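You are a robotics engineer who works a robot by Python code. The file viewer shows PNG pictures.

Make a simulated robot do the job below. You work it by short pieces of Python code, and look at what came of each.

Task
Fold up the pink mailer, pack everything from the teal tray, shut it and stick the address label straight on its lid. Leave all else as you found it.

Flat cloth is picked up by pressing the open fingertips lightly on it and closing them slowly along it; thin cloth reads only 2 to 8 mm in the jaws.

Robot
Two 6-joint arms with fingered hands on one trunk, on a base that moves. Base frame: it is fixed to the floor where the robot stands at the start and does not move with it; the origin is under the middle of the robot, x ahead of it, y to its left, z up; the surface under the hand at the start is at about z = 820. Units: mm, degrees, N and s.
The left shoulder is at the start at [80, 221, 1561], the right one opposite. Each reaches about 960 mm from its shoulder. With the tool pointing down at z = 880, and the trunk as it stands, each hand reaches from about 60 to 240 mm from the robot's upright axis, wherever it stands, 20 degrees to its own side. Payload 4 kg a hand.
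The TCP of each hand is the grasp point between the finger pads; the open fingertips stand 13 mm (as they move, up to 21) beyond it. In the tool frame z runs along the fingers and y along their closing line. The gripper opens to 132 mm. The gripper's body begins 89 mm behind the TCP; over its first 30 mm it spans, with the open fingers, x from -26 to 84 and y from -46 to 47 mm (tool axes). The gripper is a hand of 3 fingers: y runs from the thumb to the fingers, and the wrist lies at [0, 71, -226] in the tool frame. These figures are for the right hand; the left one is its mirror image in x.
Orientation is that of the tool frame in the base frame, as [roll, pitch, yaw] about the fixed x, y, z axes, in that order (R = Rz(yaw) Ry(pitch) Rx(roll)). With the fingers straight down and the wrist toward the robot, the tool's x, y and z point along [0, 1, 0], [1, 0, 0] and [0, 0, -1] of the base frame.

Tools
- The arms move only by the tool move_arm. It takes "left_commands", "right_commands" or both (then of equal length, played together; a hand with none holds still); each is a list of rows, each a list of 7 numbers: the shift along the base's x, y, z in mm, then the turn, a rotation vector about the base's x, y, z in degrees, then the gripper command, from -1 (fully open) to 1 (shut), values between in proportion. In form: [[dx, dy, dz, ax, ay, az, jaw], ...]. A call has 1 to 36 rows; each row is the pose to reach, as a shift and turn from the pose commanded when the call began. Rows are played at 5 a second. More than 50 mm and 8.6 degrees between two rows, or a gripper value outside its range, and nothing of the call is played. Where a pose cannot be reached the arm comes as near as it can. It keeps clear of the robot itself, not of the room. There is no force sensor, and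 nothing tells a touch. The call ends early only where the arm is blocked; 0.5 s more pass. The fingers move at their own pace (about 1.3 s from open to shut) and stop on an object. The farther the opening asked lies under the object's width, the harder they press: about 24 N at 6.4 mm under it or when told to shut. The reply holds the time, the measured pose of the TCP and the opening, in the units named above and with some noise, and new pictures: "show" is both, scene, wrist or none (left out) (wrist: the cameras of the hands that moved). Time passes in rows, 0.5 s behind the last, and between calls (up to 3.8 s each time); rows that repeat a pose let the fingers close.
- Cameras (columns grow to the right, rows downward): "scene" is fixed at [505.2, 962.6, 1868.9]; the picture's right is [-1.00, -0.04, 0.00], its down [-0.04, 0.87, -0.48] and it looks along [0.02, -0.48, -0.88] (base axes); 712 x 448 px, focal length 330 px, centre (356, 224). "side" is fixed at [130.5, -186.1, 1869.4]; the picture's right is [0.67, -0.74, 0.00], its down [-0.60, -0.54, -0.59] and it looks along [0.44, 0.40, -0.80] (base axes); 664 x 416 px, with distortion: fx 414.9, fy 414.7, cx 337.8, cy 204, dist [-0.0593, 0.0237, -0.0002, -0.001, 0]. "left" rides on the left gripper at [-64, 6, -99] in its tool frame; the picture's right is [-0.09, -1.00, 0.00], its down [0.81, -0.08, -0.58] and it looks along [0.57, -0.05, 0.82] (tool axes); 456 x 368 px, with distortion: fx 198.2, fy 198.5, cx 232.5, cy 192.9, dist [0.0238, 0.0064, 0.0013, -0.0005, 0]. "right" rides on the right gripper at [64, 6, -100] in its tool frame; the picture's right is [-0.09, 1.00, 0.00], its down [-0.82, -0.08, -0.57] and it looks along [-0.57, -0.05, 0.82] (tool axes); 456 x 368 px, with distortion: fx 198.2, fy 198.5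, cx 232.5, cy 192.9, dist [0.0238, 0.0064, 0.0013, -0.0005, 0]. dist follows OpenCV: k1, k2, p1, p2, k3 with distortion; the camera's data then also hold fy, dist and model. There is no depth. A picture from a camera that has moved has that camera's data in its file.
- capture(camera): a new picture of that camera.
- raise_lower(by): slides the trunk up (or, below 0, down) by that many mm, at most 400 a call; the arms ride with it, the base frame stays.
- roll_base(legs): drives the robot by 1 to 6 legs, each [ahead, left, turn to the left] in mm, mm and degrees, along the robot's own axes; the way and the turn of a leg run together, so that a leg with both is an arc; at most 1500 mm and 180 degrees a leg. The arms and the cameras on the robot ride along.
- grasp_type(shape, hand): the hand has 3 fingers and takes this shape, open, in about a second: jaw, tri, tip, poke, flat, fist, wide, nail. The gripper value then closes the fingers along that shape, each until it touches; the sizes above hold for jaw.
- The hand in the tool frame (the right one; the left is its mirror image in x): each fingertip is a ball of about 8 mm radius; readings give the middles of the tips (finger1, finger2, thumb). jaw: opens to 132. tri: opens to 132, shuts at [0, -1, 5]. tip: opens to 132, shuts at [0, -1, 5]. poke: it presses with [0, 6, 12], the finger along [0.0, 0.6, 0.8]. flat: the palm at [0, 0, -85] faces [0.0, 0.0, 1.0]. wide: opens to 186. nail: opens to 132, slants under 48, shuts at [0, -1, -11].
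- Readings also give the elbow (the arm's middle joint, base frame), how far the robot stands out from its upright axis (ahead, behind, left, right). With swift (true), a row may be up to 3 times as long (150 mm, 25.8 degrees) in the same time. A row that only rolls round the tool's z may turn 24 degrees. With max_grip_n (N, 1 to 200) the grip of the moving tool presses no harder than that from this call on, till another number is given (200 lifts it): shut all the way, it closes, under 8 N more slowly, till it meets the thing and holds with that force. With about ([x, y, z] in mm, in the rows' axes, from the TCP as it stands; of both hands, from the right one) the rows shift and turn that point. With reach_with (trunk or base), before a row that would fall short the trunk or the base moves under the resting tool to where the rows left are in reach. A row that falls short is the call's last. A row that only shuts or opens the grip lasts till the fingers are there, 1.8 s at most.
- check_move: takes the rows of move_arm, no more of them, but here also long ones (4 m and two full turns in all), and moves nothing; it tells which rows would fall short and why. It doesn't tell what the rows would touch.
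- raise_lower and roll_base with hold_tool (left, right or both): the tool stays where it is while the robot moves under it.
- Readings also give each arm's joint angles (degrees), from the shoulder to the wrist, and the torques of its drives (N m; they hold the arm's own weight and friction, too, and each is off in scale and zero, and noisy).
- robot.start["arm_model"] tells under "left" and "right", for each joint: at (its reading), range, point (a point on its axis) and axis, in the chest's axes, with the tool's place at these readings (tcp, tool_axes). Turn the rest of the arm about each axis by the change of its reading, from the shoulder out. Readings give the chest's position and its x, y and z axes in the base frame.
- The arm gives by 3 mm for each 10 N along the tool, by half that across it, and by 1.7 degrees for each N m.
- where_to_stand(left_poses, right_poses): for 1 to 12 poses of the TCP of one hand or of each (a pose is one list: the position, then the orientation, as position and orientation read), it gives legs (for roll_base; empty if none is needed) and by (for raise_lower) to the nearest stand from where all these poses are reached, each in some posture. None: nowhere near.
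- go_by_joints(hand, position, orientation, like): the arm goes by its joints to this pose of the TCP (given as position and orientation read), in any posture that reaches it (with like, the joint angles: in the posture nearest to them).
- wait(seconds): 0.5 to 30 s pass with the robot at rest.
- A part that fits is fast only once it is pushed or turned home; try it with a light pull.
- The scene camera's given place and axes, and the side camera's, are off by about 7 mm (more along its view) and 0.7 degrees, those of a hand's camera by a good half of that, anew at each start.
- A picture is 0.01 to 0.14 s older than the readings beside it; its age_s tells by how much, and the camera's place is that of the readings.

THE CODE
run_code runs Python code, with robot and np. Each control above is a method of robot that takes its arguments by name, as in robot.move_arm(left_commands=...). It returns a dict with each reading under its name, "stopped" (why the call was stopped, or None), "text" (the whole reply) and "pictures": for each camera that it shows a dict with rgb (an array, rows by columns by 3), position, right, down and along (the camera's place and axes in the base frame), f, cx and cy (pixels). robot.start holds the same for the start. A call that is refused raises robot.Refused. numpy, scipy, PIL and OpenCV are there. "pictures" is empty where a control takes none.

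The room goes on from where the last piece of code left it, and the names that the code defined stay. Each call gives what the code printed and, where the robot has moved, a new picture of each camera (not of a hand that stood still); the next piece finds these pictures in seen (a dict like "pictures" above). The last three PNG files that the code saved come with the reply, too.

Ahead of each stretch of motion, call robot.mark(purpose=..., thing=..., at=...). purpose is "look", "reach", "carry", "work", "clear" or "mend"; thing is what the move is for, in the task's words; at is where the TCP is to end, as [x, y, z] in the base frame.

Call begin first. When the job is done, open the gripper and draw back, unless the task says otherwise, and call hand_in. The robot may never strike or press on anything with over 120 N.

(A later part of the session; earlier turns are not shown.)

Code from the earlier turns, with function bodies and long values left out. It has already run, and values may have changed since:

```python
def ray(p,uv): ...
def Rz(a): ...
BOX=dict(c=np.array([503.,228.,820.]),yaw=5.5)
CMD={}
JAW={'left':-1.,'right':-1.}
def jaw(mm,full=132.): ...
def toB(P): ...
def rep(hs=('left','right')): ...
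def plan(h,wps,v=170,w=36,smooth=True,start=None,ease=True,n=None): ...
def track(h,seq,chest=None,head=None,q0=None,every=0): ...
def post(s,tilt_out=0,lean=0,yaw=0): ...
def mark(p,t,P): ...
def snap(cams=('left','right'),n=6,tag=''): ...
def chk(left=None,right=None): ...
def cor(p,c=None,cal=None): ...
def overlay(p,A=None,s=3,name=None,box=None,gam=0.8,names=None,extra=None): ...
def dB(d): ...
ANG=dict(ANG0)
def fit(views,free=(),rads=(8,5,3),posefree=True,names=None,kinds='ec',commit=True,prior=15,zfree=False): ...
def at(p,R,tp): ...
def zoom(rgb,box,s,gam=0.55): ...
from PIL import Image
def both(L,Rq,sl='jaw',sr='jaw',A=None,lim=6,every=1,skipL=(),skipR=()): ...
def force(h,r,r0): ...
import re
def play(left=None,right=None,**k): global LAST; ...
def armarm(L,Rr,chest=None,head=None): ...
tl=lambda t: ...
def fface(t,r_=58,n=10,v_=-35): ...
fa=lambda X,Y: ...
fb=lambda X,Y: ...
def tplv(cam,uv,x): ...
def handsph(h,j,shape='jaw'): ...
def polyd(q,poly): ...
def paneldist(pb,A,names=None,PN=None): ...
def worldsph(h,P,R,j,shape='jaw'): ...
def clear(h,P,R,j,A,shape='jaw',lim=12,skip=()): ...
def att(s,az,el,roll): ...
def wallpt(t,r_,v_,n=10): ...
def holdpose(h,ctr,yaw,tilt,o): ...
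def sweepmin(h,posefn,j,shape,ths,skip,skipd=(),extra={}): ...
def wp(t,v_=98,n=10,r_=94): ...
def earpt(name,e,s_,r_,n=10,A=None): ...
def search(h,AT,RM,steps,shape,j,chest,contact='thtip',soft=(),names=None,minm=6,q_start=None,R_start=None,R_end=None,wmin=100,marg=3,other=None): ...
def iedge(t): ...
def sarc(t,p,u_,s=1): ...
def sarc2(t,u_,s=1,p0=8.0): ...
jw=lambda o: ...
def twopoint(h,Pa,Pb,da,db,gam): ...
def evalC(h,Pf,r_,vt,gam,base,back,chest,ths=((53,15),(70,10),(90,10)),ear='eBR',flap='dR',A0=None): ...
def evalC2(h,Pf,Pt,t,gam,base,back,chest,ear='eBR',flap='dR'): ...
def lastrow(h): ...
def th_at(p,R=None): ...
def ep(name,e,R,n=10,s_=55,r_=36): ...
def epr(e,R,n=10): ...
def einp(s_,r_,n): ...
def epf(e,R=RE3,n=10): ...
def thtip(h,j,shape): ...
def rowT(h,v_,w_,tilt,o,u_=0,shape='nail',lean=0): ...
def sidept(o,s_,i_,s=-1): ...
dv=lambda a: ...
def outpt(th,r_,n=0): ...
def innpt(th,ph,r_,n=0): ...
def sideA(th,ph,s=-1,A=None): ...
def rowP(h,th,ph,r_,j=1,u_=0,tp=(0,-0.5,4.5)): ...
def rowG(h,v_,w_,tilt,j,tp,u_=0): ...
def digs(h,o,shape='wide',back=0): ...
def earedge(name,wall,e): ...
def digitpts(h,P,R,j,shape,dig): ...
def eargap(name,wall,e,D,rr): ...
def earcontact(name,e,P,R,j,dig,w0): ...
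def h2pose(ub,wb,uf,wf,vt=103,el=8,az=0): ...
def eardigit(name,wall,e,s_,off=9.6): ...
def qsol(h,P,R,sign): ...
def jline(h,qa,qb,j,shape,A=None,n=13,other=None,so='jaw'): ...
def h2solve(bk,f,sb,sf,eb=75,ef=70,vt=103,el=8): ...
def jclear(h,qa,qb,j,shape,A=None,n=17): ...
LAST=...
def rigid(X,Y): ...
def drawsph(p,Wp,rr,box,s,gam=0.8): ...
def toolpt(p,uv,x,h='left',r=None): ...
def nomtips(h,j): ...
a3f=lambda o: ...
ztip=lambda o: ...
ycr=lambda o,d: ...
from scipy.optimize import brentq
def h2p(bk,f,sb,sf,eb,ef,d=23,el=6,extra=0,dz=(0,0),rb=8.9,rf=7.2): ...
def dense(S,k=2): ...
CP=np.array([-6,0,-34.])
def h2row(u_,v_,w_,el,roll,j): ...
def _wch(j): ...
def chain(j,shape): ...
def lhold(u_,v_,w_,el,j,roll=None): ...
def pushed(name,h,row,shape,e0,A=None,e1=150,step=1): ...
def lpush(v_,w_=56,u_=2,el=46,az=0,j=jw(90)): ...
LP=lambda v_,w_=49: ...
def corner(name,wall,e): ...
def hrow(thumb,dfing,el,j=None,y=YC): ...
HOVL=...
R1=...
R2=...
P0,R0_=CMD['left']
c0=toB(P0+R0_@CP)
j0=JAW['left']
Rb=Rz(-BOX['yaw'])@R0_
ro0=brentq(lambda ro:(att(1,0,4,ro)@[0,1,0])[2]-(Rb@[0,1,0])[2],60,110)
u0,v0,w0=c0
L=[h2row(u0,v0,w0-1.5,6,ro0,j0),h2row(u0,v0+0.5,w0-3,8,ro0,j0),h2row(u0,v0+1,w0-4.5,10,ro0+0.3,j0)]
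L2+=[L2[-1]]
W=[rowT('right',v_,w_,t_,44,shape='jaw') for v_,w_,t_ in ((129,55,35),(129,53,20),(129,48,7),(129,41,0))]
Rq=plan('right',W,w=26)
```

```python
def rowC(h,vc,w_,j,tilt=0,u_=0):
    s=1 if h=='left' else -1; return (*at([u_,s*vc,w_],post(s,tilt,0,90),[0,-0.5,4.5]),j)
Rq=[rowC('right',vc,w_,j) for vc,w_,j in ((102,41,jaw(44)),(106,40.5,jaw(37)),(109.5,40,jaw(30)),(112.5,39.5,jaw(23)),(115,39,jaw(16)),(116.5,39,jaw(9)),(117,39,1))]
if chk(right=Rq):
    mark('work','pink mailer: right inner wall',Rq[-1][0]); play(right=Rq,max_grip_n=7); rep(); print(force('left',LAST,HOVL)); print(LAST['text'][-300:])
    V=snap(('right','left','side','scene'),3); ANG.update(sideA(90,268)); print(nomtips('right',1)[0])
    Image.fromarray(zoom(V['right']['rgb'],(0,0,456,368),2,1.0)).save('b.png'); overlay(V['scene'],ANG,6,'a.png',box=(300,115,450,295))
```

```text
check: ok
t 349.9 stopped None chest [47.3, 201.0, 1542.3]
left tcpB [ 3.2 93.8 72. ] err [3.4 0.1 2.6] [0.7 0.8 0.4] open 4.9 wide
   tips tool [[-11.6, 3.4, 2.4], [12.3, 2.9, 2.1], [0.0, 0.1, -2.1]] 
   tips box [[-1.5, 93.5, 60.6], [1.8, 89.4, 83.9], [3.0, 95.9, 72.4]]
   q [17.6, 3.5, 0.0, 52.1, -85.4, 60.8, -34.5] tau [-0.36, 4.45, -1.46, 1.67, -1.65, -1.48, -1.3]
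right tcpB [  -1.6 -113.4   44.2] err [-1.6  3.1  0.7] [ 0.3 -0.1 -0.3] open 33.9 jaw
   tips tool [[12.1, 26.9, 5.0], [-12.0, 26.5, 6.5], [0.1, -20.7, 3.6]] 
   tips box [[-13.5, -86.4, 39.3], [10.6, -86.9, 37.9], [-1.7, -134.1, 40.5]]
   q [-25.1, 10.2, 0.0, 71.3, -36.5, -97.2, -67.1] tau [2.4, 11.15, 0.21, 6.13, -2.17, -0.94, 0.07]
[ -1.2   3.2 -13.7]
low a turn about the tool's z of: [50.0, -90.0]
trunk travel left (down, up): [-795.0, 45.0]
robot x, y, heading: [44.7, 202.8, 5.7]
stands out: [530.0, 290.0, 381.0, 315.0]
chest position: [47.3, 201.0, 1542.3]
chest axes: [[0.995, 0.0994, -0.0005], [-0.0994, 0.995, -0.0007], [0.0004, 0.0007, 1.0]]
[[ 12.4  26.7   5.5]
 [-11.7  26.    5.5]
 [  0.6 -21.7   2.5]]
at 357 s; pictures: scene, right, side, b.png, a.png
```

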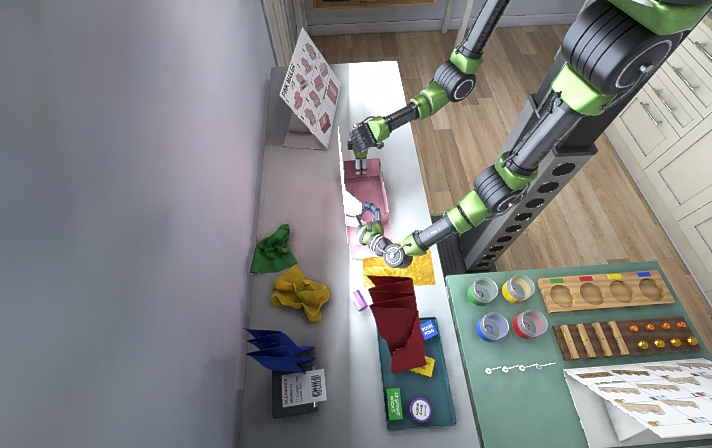

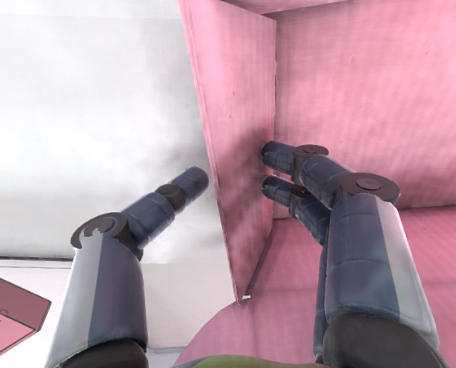

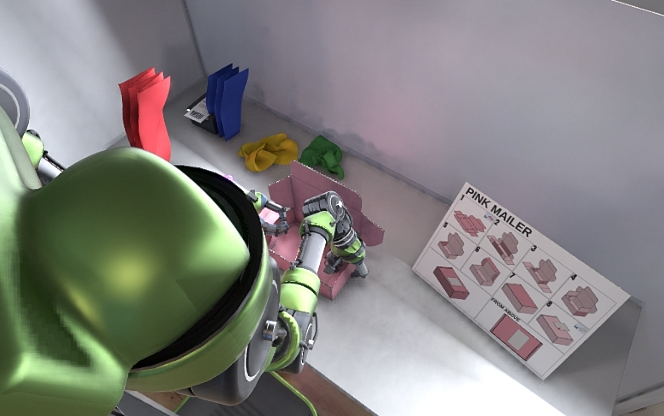

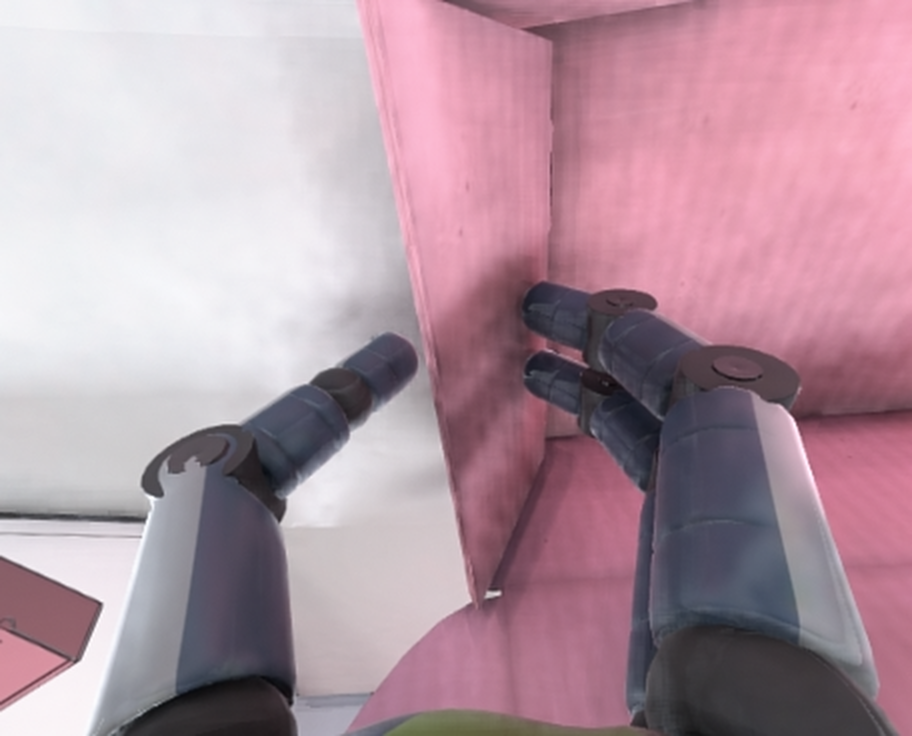

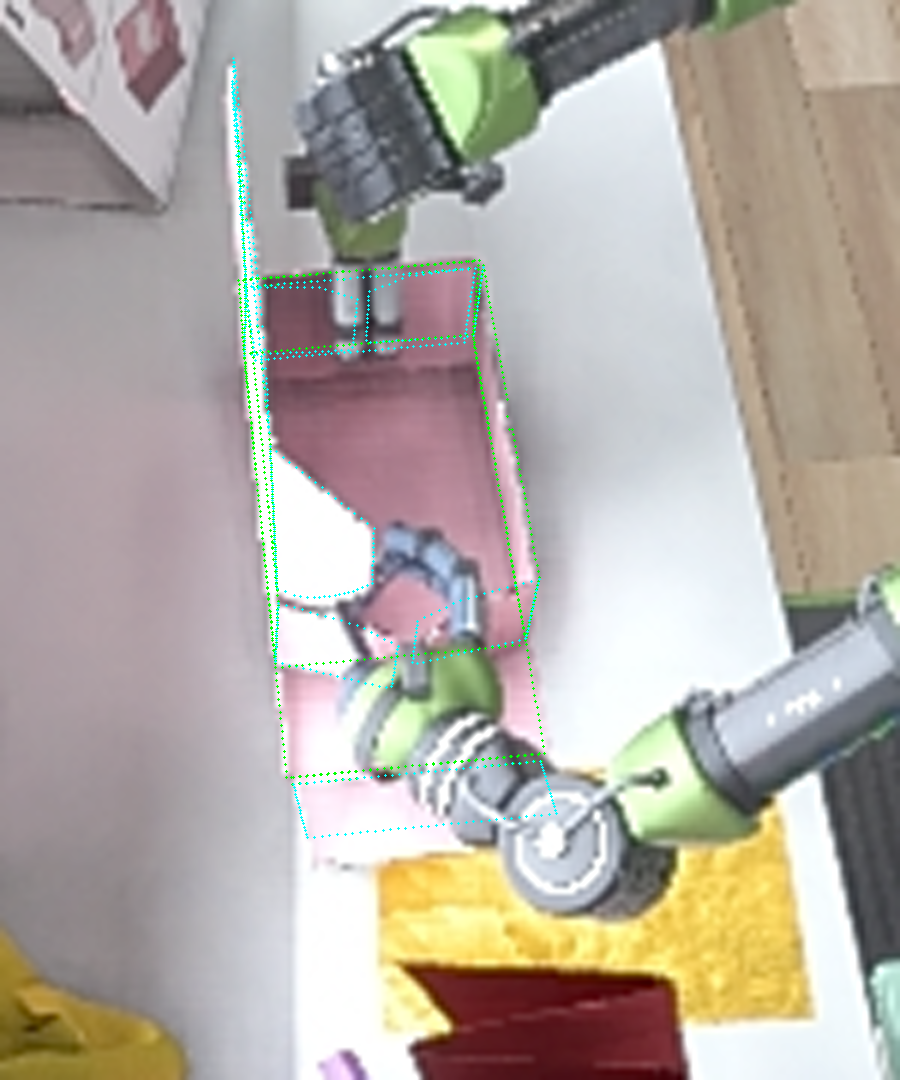

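```python
Rq=[rowC('right',117,39,1)]*3
mark('work','pink mailer: right inner wall',Rq[-1][0]); play(right=Rq,max_grip_n=200); rep(); print(force('left',LAST,HOVL)); print([l for l in LAST['text'].split('\n') if not re.match(r'(left|right|chest|robot|trunk|stands|t:)',l)])
V=snap(('right','left','side','scene'),3); print(nomtips('right',1)[0])
overlay(V['right'],ANG,2,'b.png',gam=1.0); overlay(V['scene'],ANG,6,'a.png',box=(300,115,450,295))
```

```text
t 358.4 stopped None chest [47.3, 200.9, 1542.3]
left tcpB [ 3.3 93.8 72. ] err [3.5 0.1 2.6] [0.7 0.8 0.4] open 4.9 wide
   tips tool [[-11.6, 3.4, 2.4], [12.3, 2.9, 2.1], [0.0, 0.1, -2.1]] 
   tips box [[-1.4, 93.5, 60.6], [1.9, 89.4, 83.9], [3.1, 95.9, 72.4]]
   q [17.6, 3.6, 0.0, 52.1, -85.4, 60.9, -34.6] tau [-0.35, 4.44, -1.42, 1.74, -1.65, -1.46, -1.29]
right tcpB [  -1.6 -113.6   44.2] err [-1.6  2.9  0.7] [ 0.3 -0.1 -0.3] open 33.9 jaw
   tips tool [[12.1, 26.9, 5.0], [-12.0, 26.5, 6.5], [0.1, -20.7, 3.6]] 
   tips box [[-13.6, -86.6, 39.3], [10.5, -87.1, 37.9], [-1.8, -134.3, 40.5]]
   q [-25.1, 10.2, 0.0, 71.4, -36.6, -97.2, -67.1] tau [2.5, 11.61, 0.37, 6.39, -2.05, -0.88, -0.02]
[ -1.2   3.3 -13.5]
[]
[[ 12.4  26.7   5.5]
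 [-11.7  26.    5.5]
 [  0.6 -21.7   2.5]]
at 365 s; pictures: scene, side, b.png, a.png
```

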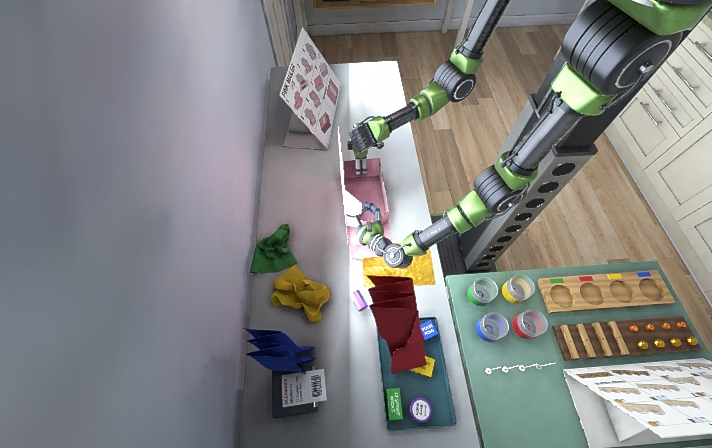

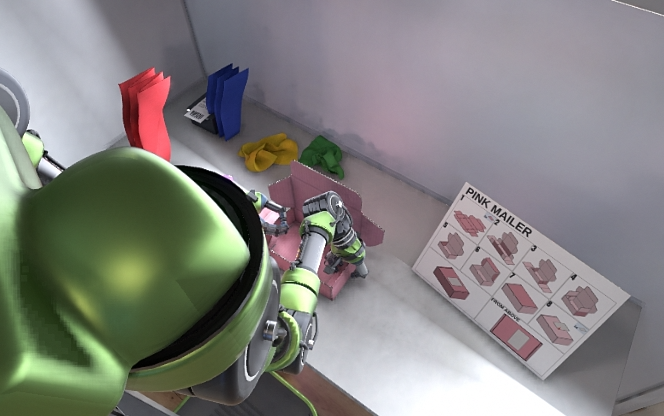

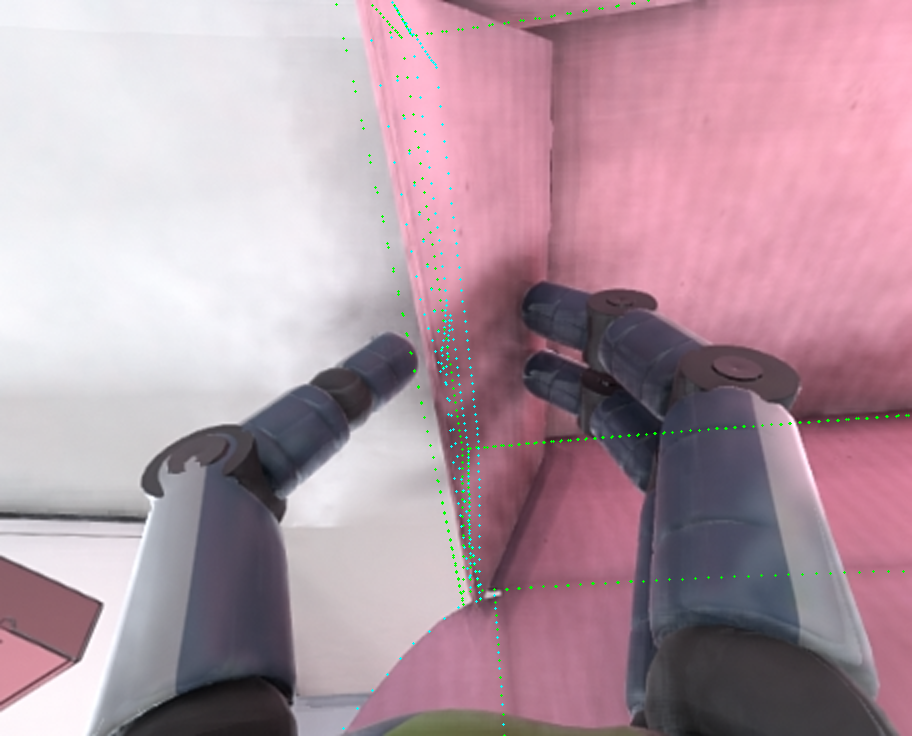

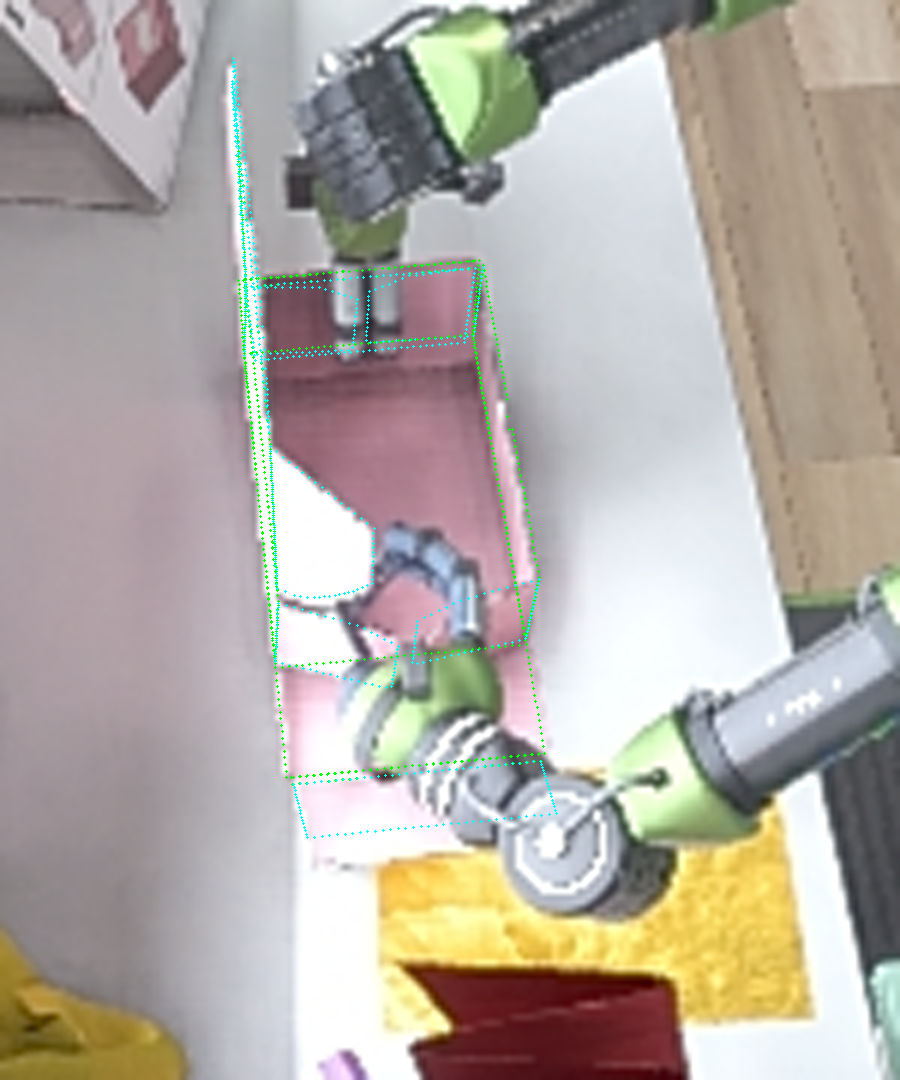

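```python
Rq=[rowC('right',112,38.5,jaw(39),-3),rowC('right',110,38,jaw(39),-5),rowC('right',112,38,jaw(22),-5),rowC('right',115,38,1,-3),rowC('right',116.5,38,1,-1)]
if chk(right=Rq):
    mark('work','pink mailer: right inner wall',Rq[-1][0]); play(right=Rq,max_grip_n=200); rep(); print(force('left',LAST,HOVL))
    V=snap(('right','left','side','scene'),3); print(nomtips('right',1)[0])
    overlay(V['right'],ANG,2,'b.png',gam=1.0); overlay(V['scene'],ANG,6,'a.png',box=(300,115,450,295))
```

```text
check: ok
t 368.8 stopped None chest [47.2, 200.9, 1542.3]
left tcpB [ 2.7 94.6 73.3] err [3.  0.9 3.9] [0.7 0.8 0.4] open 4.6 wide
   tips tool [[-11.6, 3.4, 2.4], [12.3, 2.9, 2.1], [0.0, 0.1, -2.1]] 
   tips box [[-2.0, 94.3, 61.9], [1.3, 90.2, 85.2], [2.6, 96.7, 73.7]]
   q [17.6, 3.6, 0.0, 52.1, -85.4, 60.8, -34.5] tau [-0.38, 4.05, -1.46, 2.0, -1.61, -1.48, -1.31]
right tcpB [  -0.2 -112.1   41.5] err [-0.2  3.8 -1. ] [-0.2 -0.  -0.1] open 30.4 jaw
   tips tool [[12.9, 26.3, 4.5], [-12.1, 25.9, 6.4], [-0.6, -17.7, 2.2]] 
   tips box [[-13.1, -85.9, 36.5], [11.9, -86.4, 34.6], [0.3, -129.9, 39.7]]
   q [-26.0, 10.8, 0.0, 70.1, -37.7, -97.7, -66.4] tau [3.09, 11.58, 0.44, 6.16, -2.21, -0.78, 0.07]
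[ -1.5   3.3 -13.4]
[[ 12.6  25.2   5.1]
 [-11.7  25.6   6. ]
 [  0.1 -19.2   1.8]]
at 376 s; pictures: scene, right, side, b.png, a.png
```

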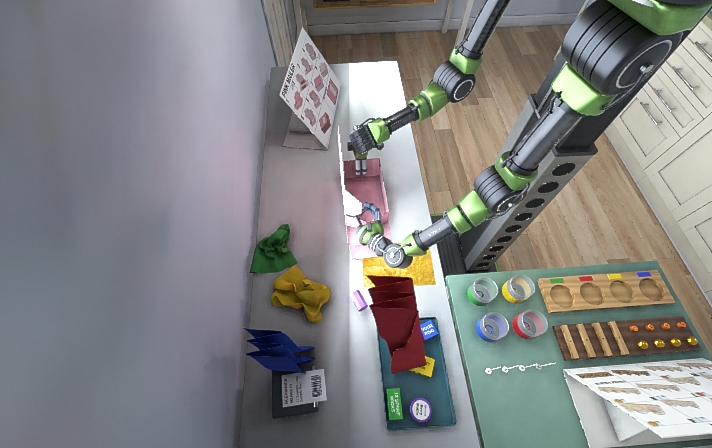

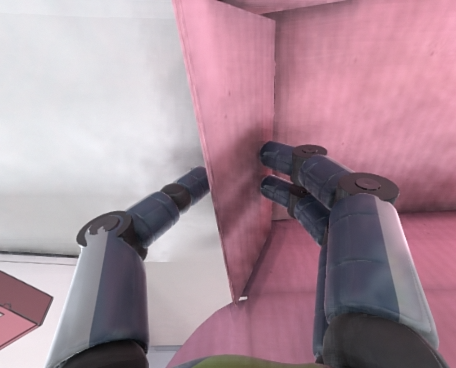

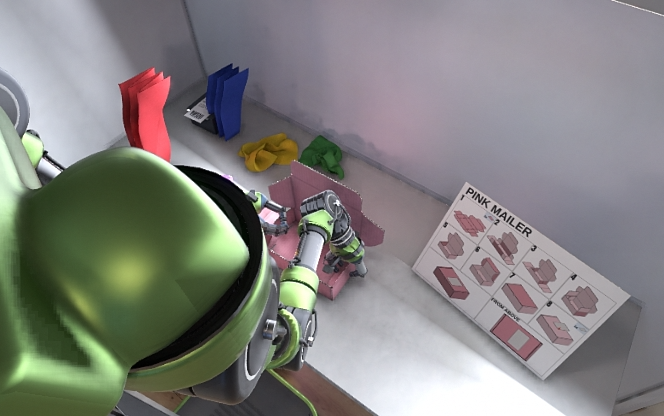

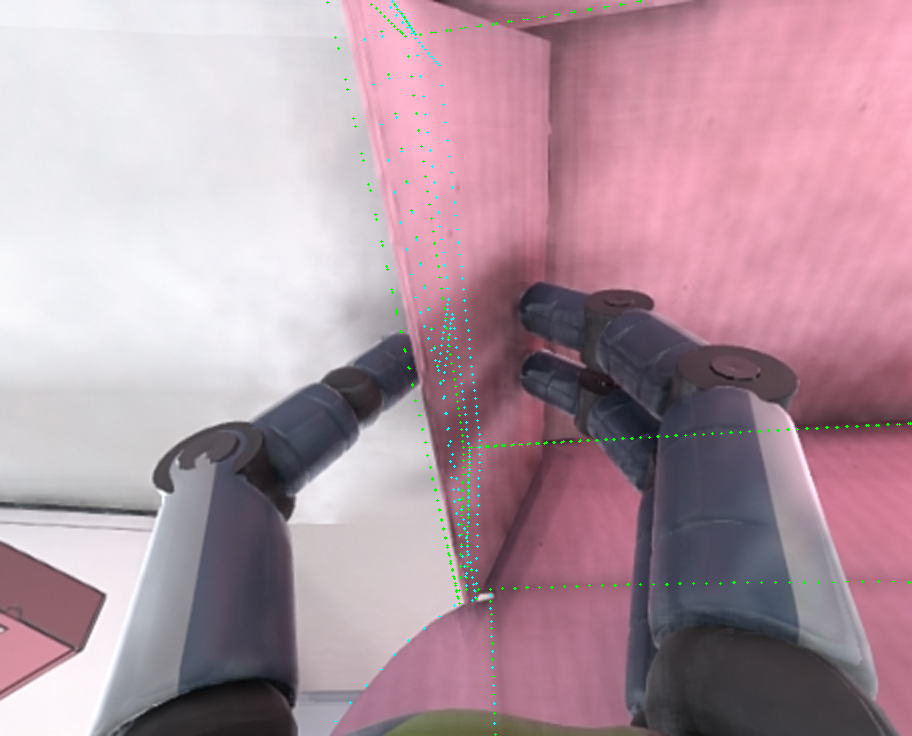

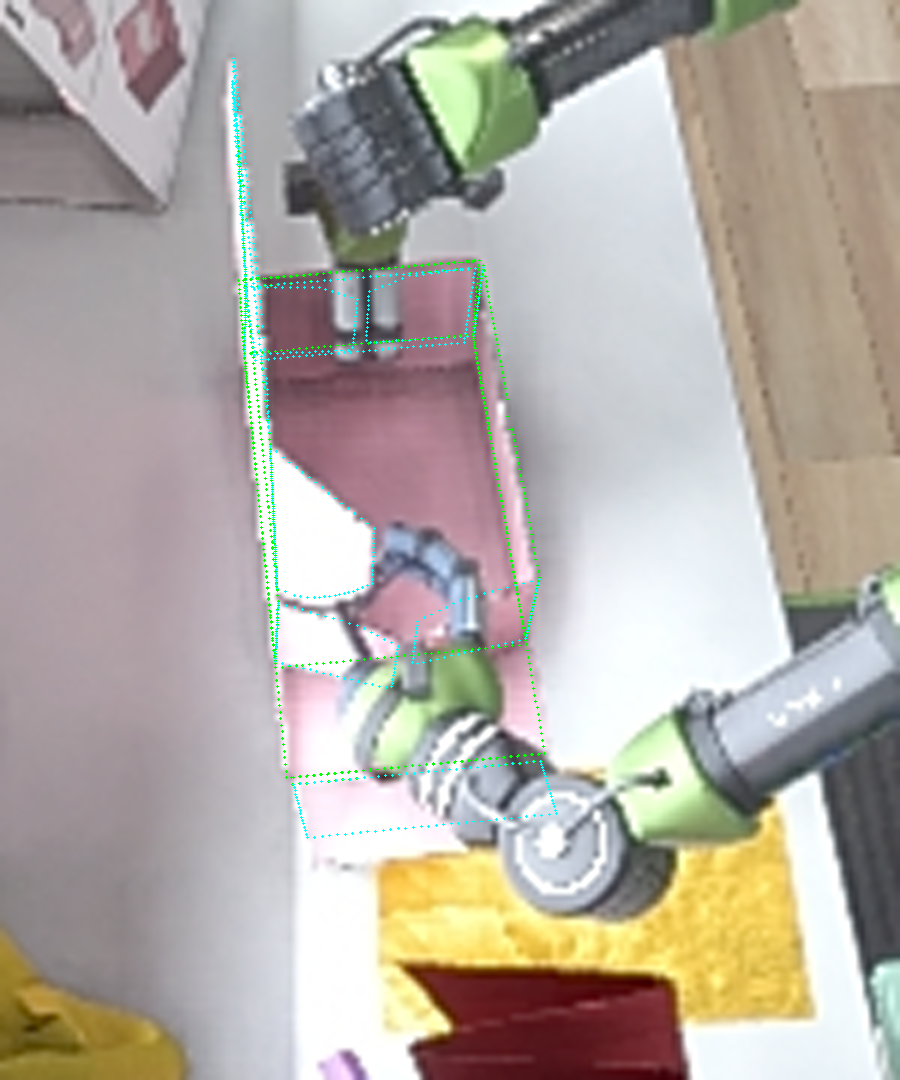

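```python
V=snap(('right','left','side','scene'),8)
Image.fromarray(zoom(V['right']['rgb'],(190,200,300,330),8,1.0)).save('a.png')
Image.fromarray(zoom(V['right']['rgb'],(150,0,300,110),6,1.0)).save('b.png')
Image.fromarray(zoom(V['side']['rgb'],(300,225,380,305),11,0.7)).save('c.png')
p=cor(V['right']); print(toB(p['position']))
for nm,uv,u_ in (('lower front corner',(549,41),-69.7),('lower back corner',(545,452),69.7),('root back',(477,594),73.2),('apex back',(462,600),76.7),('white end',(493,596),72.5)):
    d=Rz(-BOX['yaw'])@ray(p,[(uv[0]/2-0.25,uv[1]/2-0.25)])[0]; o=toB(p['position']); print(nm,np.round(o+d*(u_-o[0])/d[0],1),np.round(d,3))
```

```text
[ -61.32 -103.46  144.06]
lower front corner [-69.7 -85.9  26.9] [-0.07  0.15 -0.99]
lower back corner [ 69.7 -82.4  14.9] [ 0.71  0.11 -0.7 ]
root back [  73.2 -114.    75.2] [ 0.89 -0.07 -0.46]
apex back [  76.7 -119.4   75.2] [ 0.89 -0.1  -0.44]
white end [  72.5 -108.6   76.4] [ 0.89 -0.03 -0.45]
at 393 s; pictures: a.png, b.png, c.png
```

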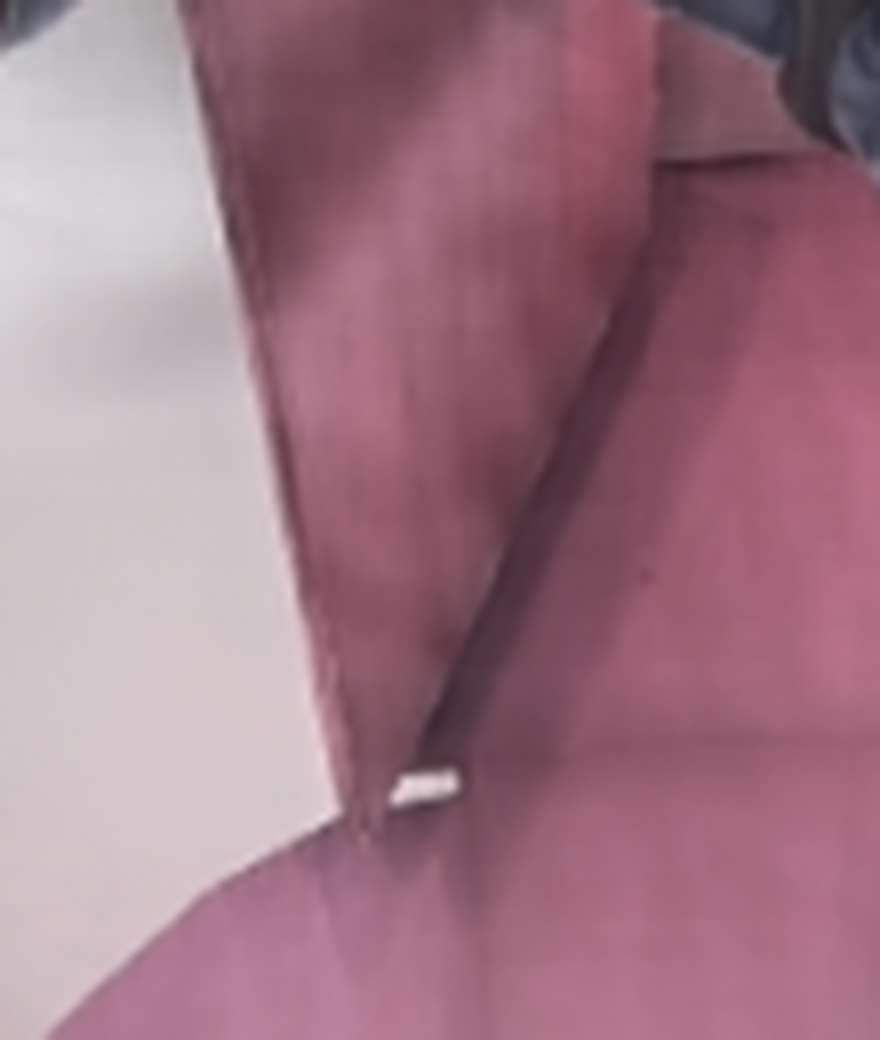

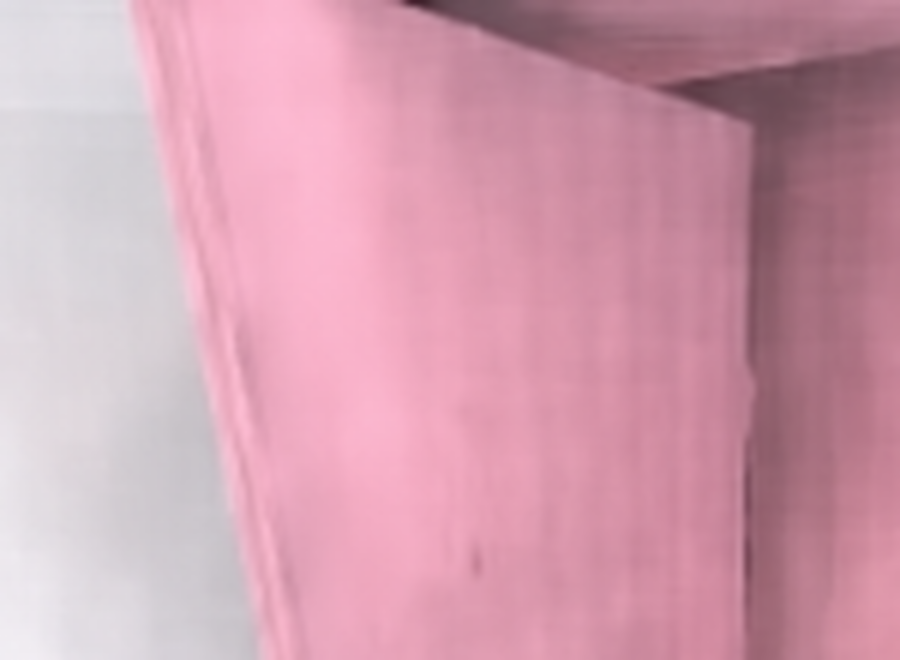

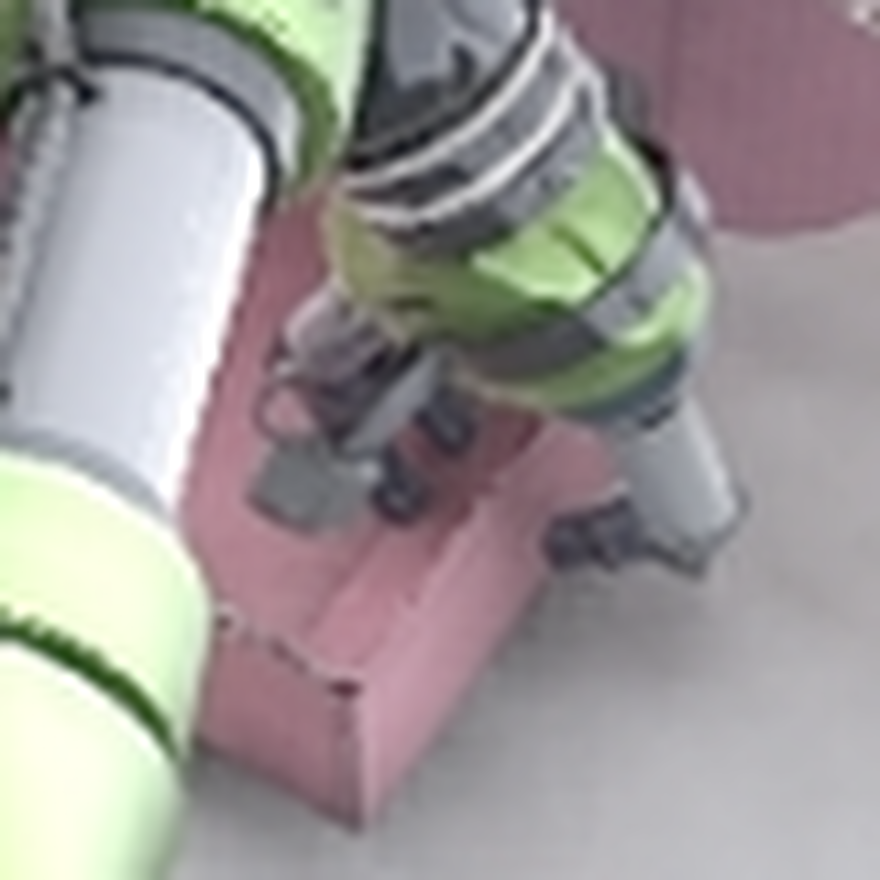

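```python
REF=LAST; TT=np.array([0,-18.5,2.2]); P0,R0_=CMD['right']; t0=toB(P0+R0_@TT); print(t0)
def yrow(g_,dv_=3.0,du=0,dw=0,tilt=-1): return (*at(t0+[du,dv_,dw],Rz(g_)@post(-1,tilt,0,90),TT),1)
Rq=[yrow(0,2),yrow(4),yrow(9),yrow(14)]
print(toB(Rq[-1][0]+Rq[-1][1]@[12,26,5]),toB(Rq[-1][0]+Rq[-1][1]@[-12,26,5])); track('right',Rq)
if chk(right=Rq):
    mark('work','pink mailer: right inner wall',Rq[-1][0]); play(right=Rq); rep(); print(force('left',LAST,HOVL))
    V=snap(('right',),1); overlay(V['right'],sideA(90,243),2,'b.png',gam=1.0)
```

```text
[  -0.   -134.46   40.61]
[-22.4  -91.24  37.04] [  0.89 -85.43  37.04]
right 4 rows, margin 17.8 max step 3.9 end [-27.   8.  74. -40. -90. -77.]
check: ok
t 396.7 stopped None chest [47.8, 200.8, 1542.3]
left tcpB [ 3.8 94.1 73.3] err [4.1 0.4 3.9] [0.8 0.7 0.3] open 4.1 wide
   tips tool [[-11.6, 3.4, 2.4], [12.3, 2.9, 2.1], [0.0, 0.1, -2.1]] 
   tips box [[-0.9, 93.8, 61.9], [2.4, 89.7, 85.2], [3.7, 96.2, 73.7]]
   q [17.6, 3.7, 0.0, 52.0, -85.4, 61.0, -34.7] tau [-0.93, 2.91, -1.63, 1.76, -1.67, -1.23, -1.19]
right tcpB [  -2.2 -111.6   43.1] err [2.3 1.9 0.6] [ 0.2 -0.1 -0.3] open 28.2 jaw
   tips tool [[12.9, 26.3, 4.5], [-12.4, 20.9, 5.6], [0.0, -17.9, 2.3]] 
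   tips box [[-20.9, -89.2, 38.1], [4.9, -88.4, 37.2], [2.1, -129.0, 41.1]]
   q [-26.8, 7.2, 0.0, 74.9, -40.2, -90.4, -77.0] tau [1.18, 9.65, 0.12, 5.94, -1.52, -0.77, -0.28]
[ -2.8   2.3 -13.3]
at 397 s; pictures: scene, right, side, b.png
```

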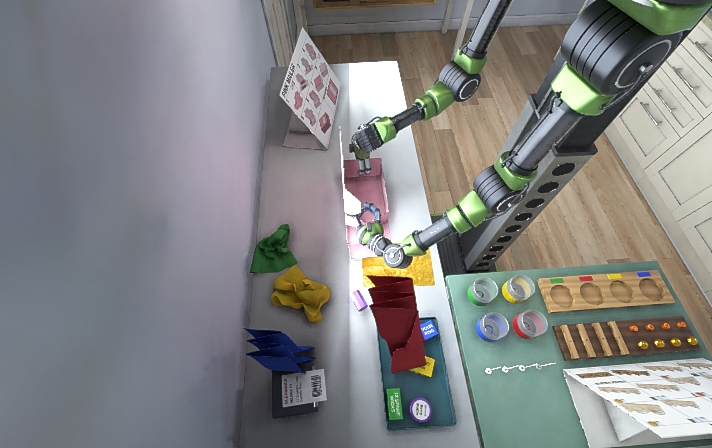

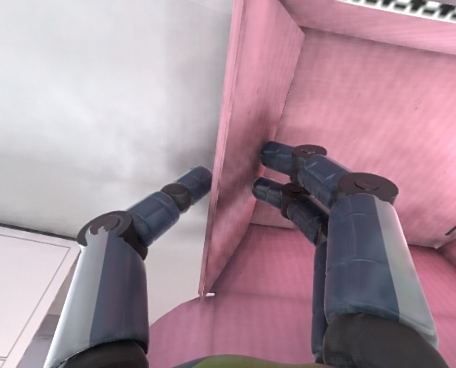

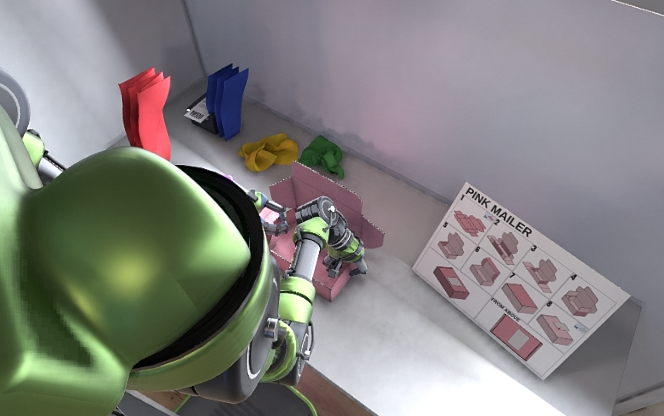

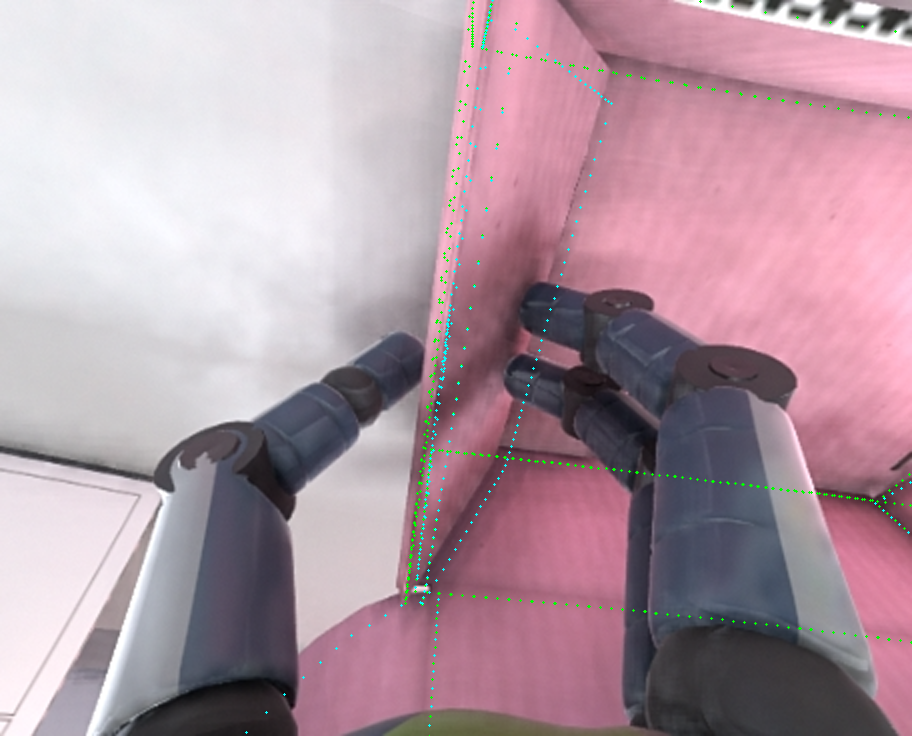

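```python
Rq=[yrow(g_,dv_,du) for g_,dv_,du in ((19,4,1),(24,4.5,3),(29,4.5,5),(33,4.5,6))]
track('right',Rq); print(armarm(lastrow('left'),Rq[-1]),clear('right',*Rq[-1][:2],jaw(28),sideA(90,260),'jaw',12,skip=('iR','oR','sR','eFR','eBR')))
if chk(right=Rq):
    mark('work','pink mailer: right inner wall',Rq[-1][0]); play(right=Rq); rep(); print(force('left',LAST,HOVL))
    V=snap(('right',),1); overlay(V['right'],sideA(90,258),2,'b.png',gam=1.0)
```

```text
right 4 rows, margin 27.9 max step 4.0 end [-27.   4.  79. -42. -78. -92.]
313 
check: ok
t 398.1 stopped None chest [47.0, 200.3, 1540.9]
left tcpB [ 3.7 94.1 73.3] err [4.  0.4 3.9] [0.9 0.7 0.3] open 4.1 wide
   tips tool [[-11.6, 3.4, 2.4], [12.3, 2.9, 2.1], [0.0, 0.1, -2.1]] 
   tips box [[-1.0, 93.9, 61.9], [2.3, 89.7, 85.2], [3.6, 96.2, 73.7]]
   q [17.7, 3.6, 0.0, 52.0, -85.5, 61.0, -34.7] tau [-1.24, 2.92, -1.5, 1.67, -1.67, -1.16, -1.13]
right tcpB [  -4.2 -113.6   42.9] err [-0.1  0.8  0.4] [ 0.1 -0.3 -1.6] open 25.5 jaw
   tips tool [[12.5, 27.5, 7.0], [-11.6, 14.3, 3.0], [-0.2, -15.9, 2.2]] 
   tips box [[-29.1, -96.8, 35.3], [-1.7, -95.4, 39.7], [4.3, -127.1, 41.0]]
   q [-26.7, 3.3, 0.0, 79.5, -41.4, -79.3, -90.9] tau [-0.36, 8.1, 0.1, 6.1, -1.18, -0.13, -0.84]
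[ -2.7   1.5 -13.3]
at 398 s; pictures: scene, right, side, b.png
```

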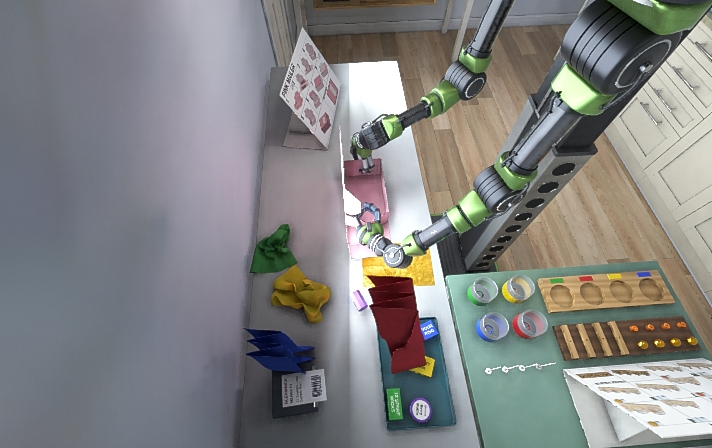

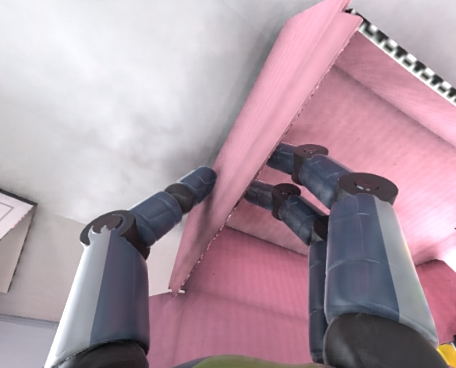

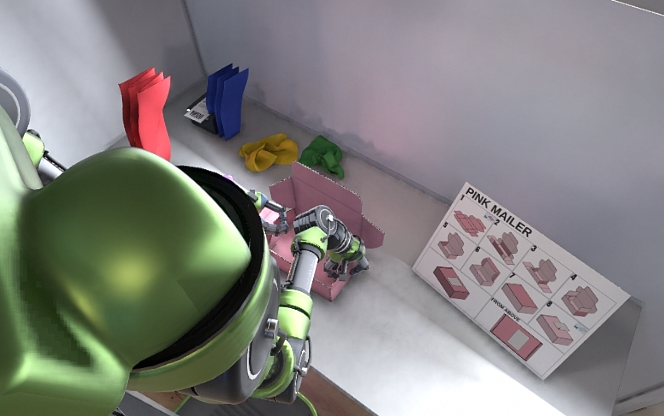

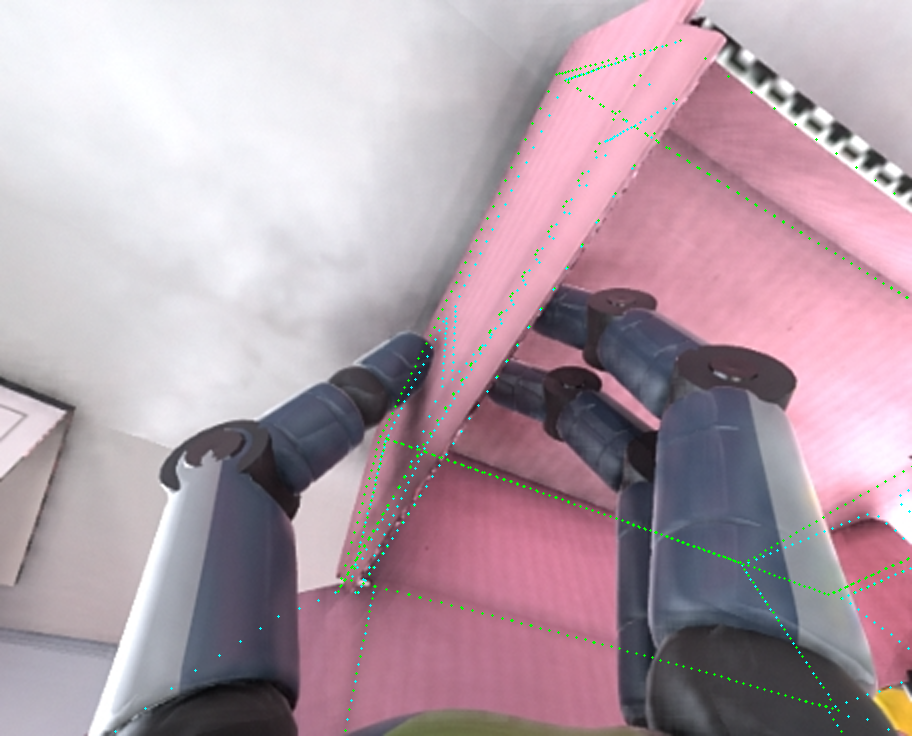

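```python
V=snap(('right','left','side','scene'),3)
ANG.update(sideA(90,260))
fit([V['right'],V['left'],V['side'],V['scene']],free=('F','Bk','oR'),rads=(8,5,3),names=('base','F','Bk','lid','tuck','dR','dL','oR','eFL','eBL'),commit=False)
overlay(V['right'],ANG,5,'a.png',box=(230,0,420,150),gam=1.0); overlay(V['side'],ANG,8,'b.png',box=(260,190,380,310)); overlay(V['scene'],ANG,8,'c.png',box=(320,135,420,275))
```

```text
fit n [67, 106, 210, 12] med 0.22 c [514.31 256.91 822.  ] yaw 7.48 {'F': 87.3, 'Bk': 93.4, 'oR': 90.0}
at 398 s; pictures: a.png, b.png, c.png
```

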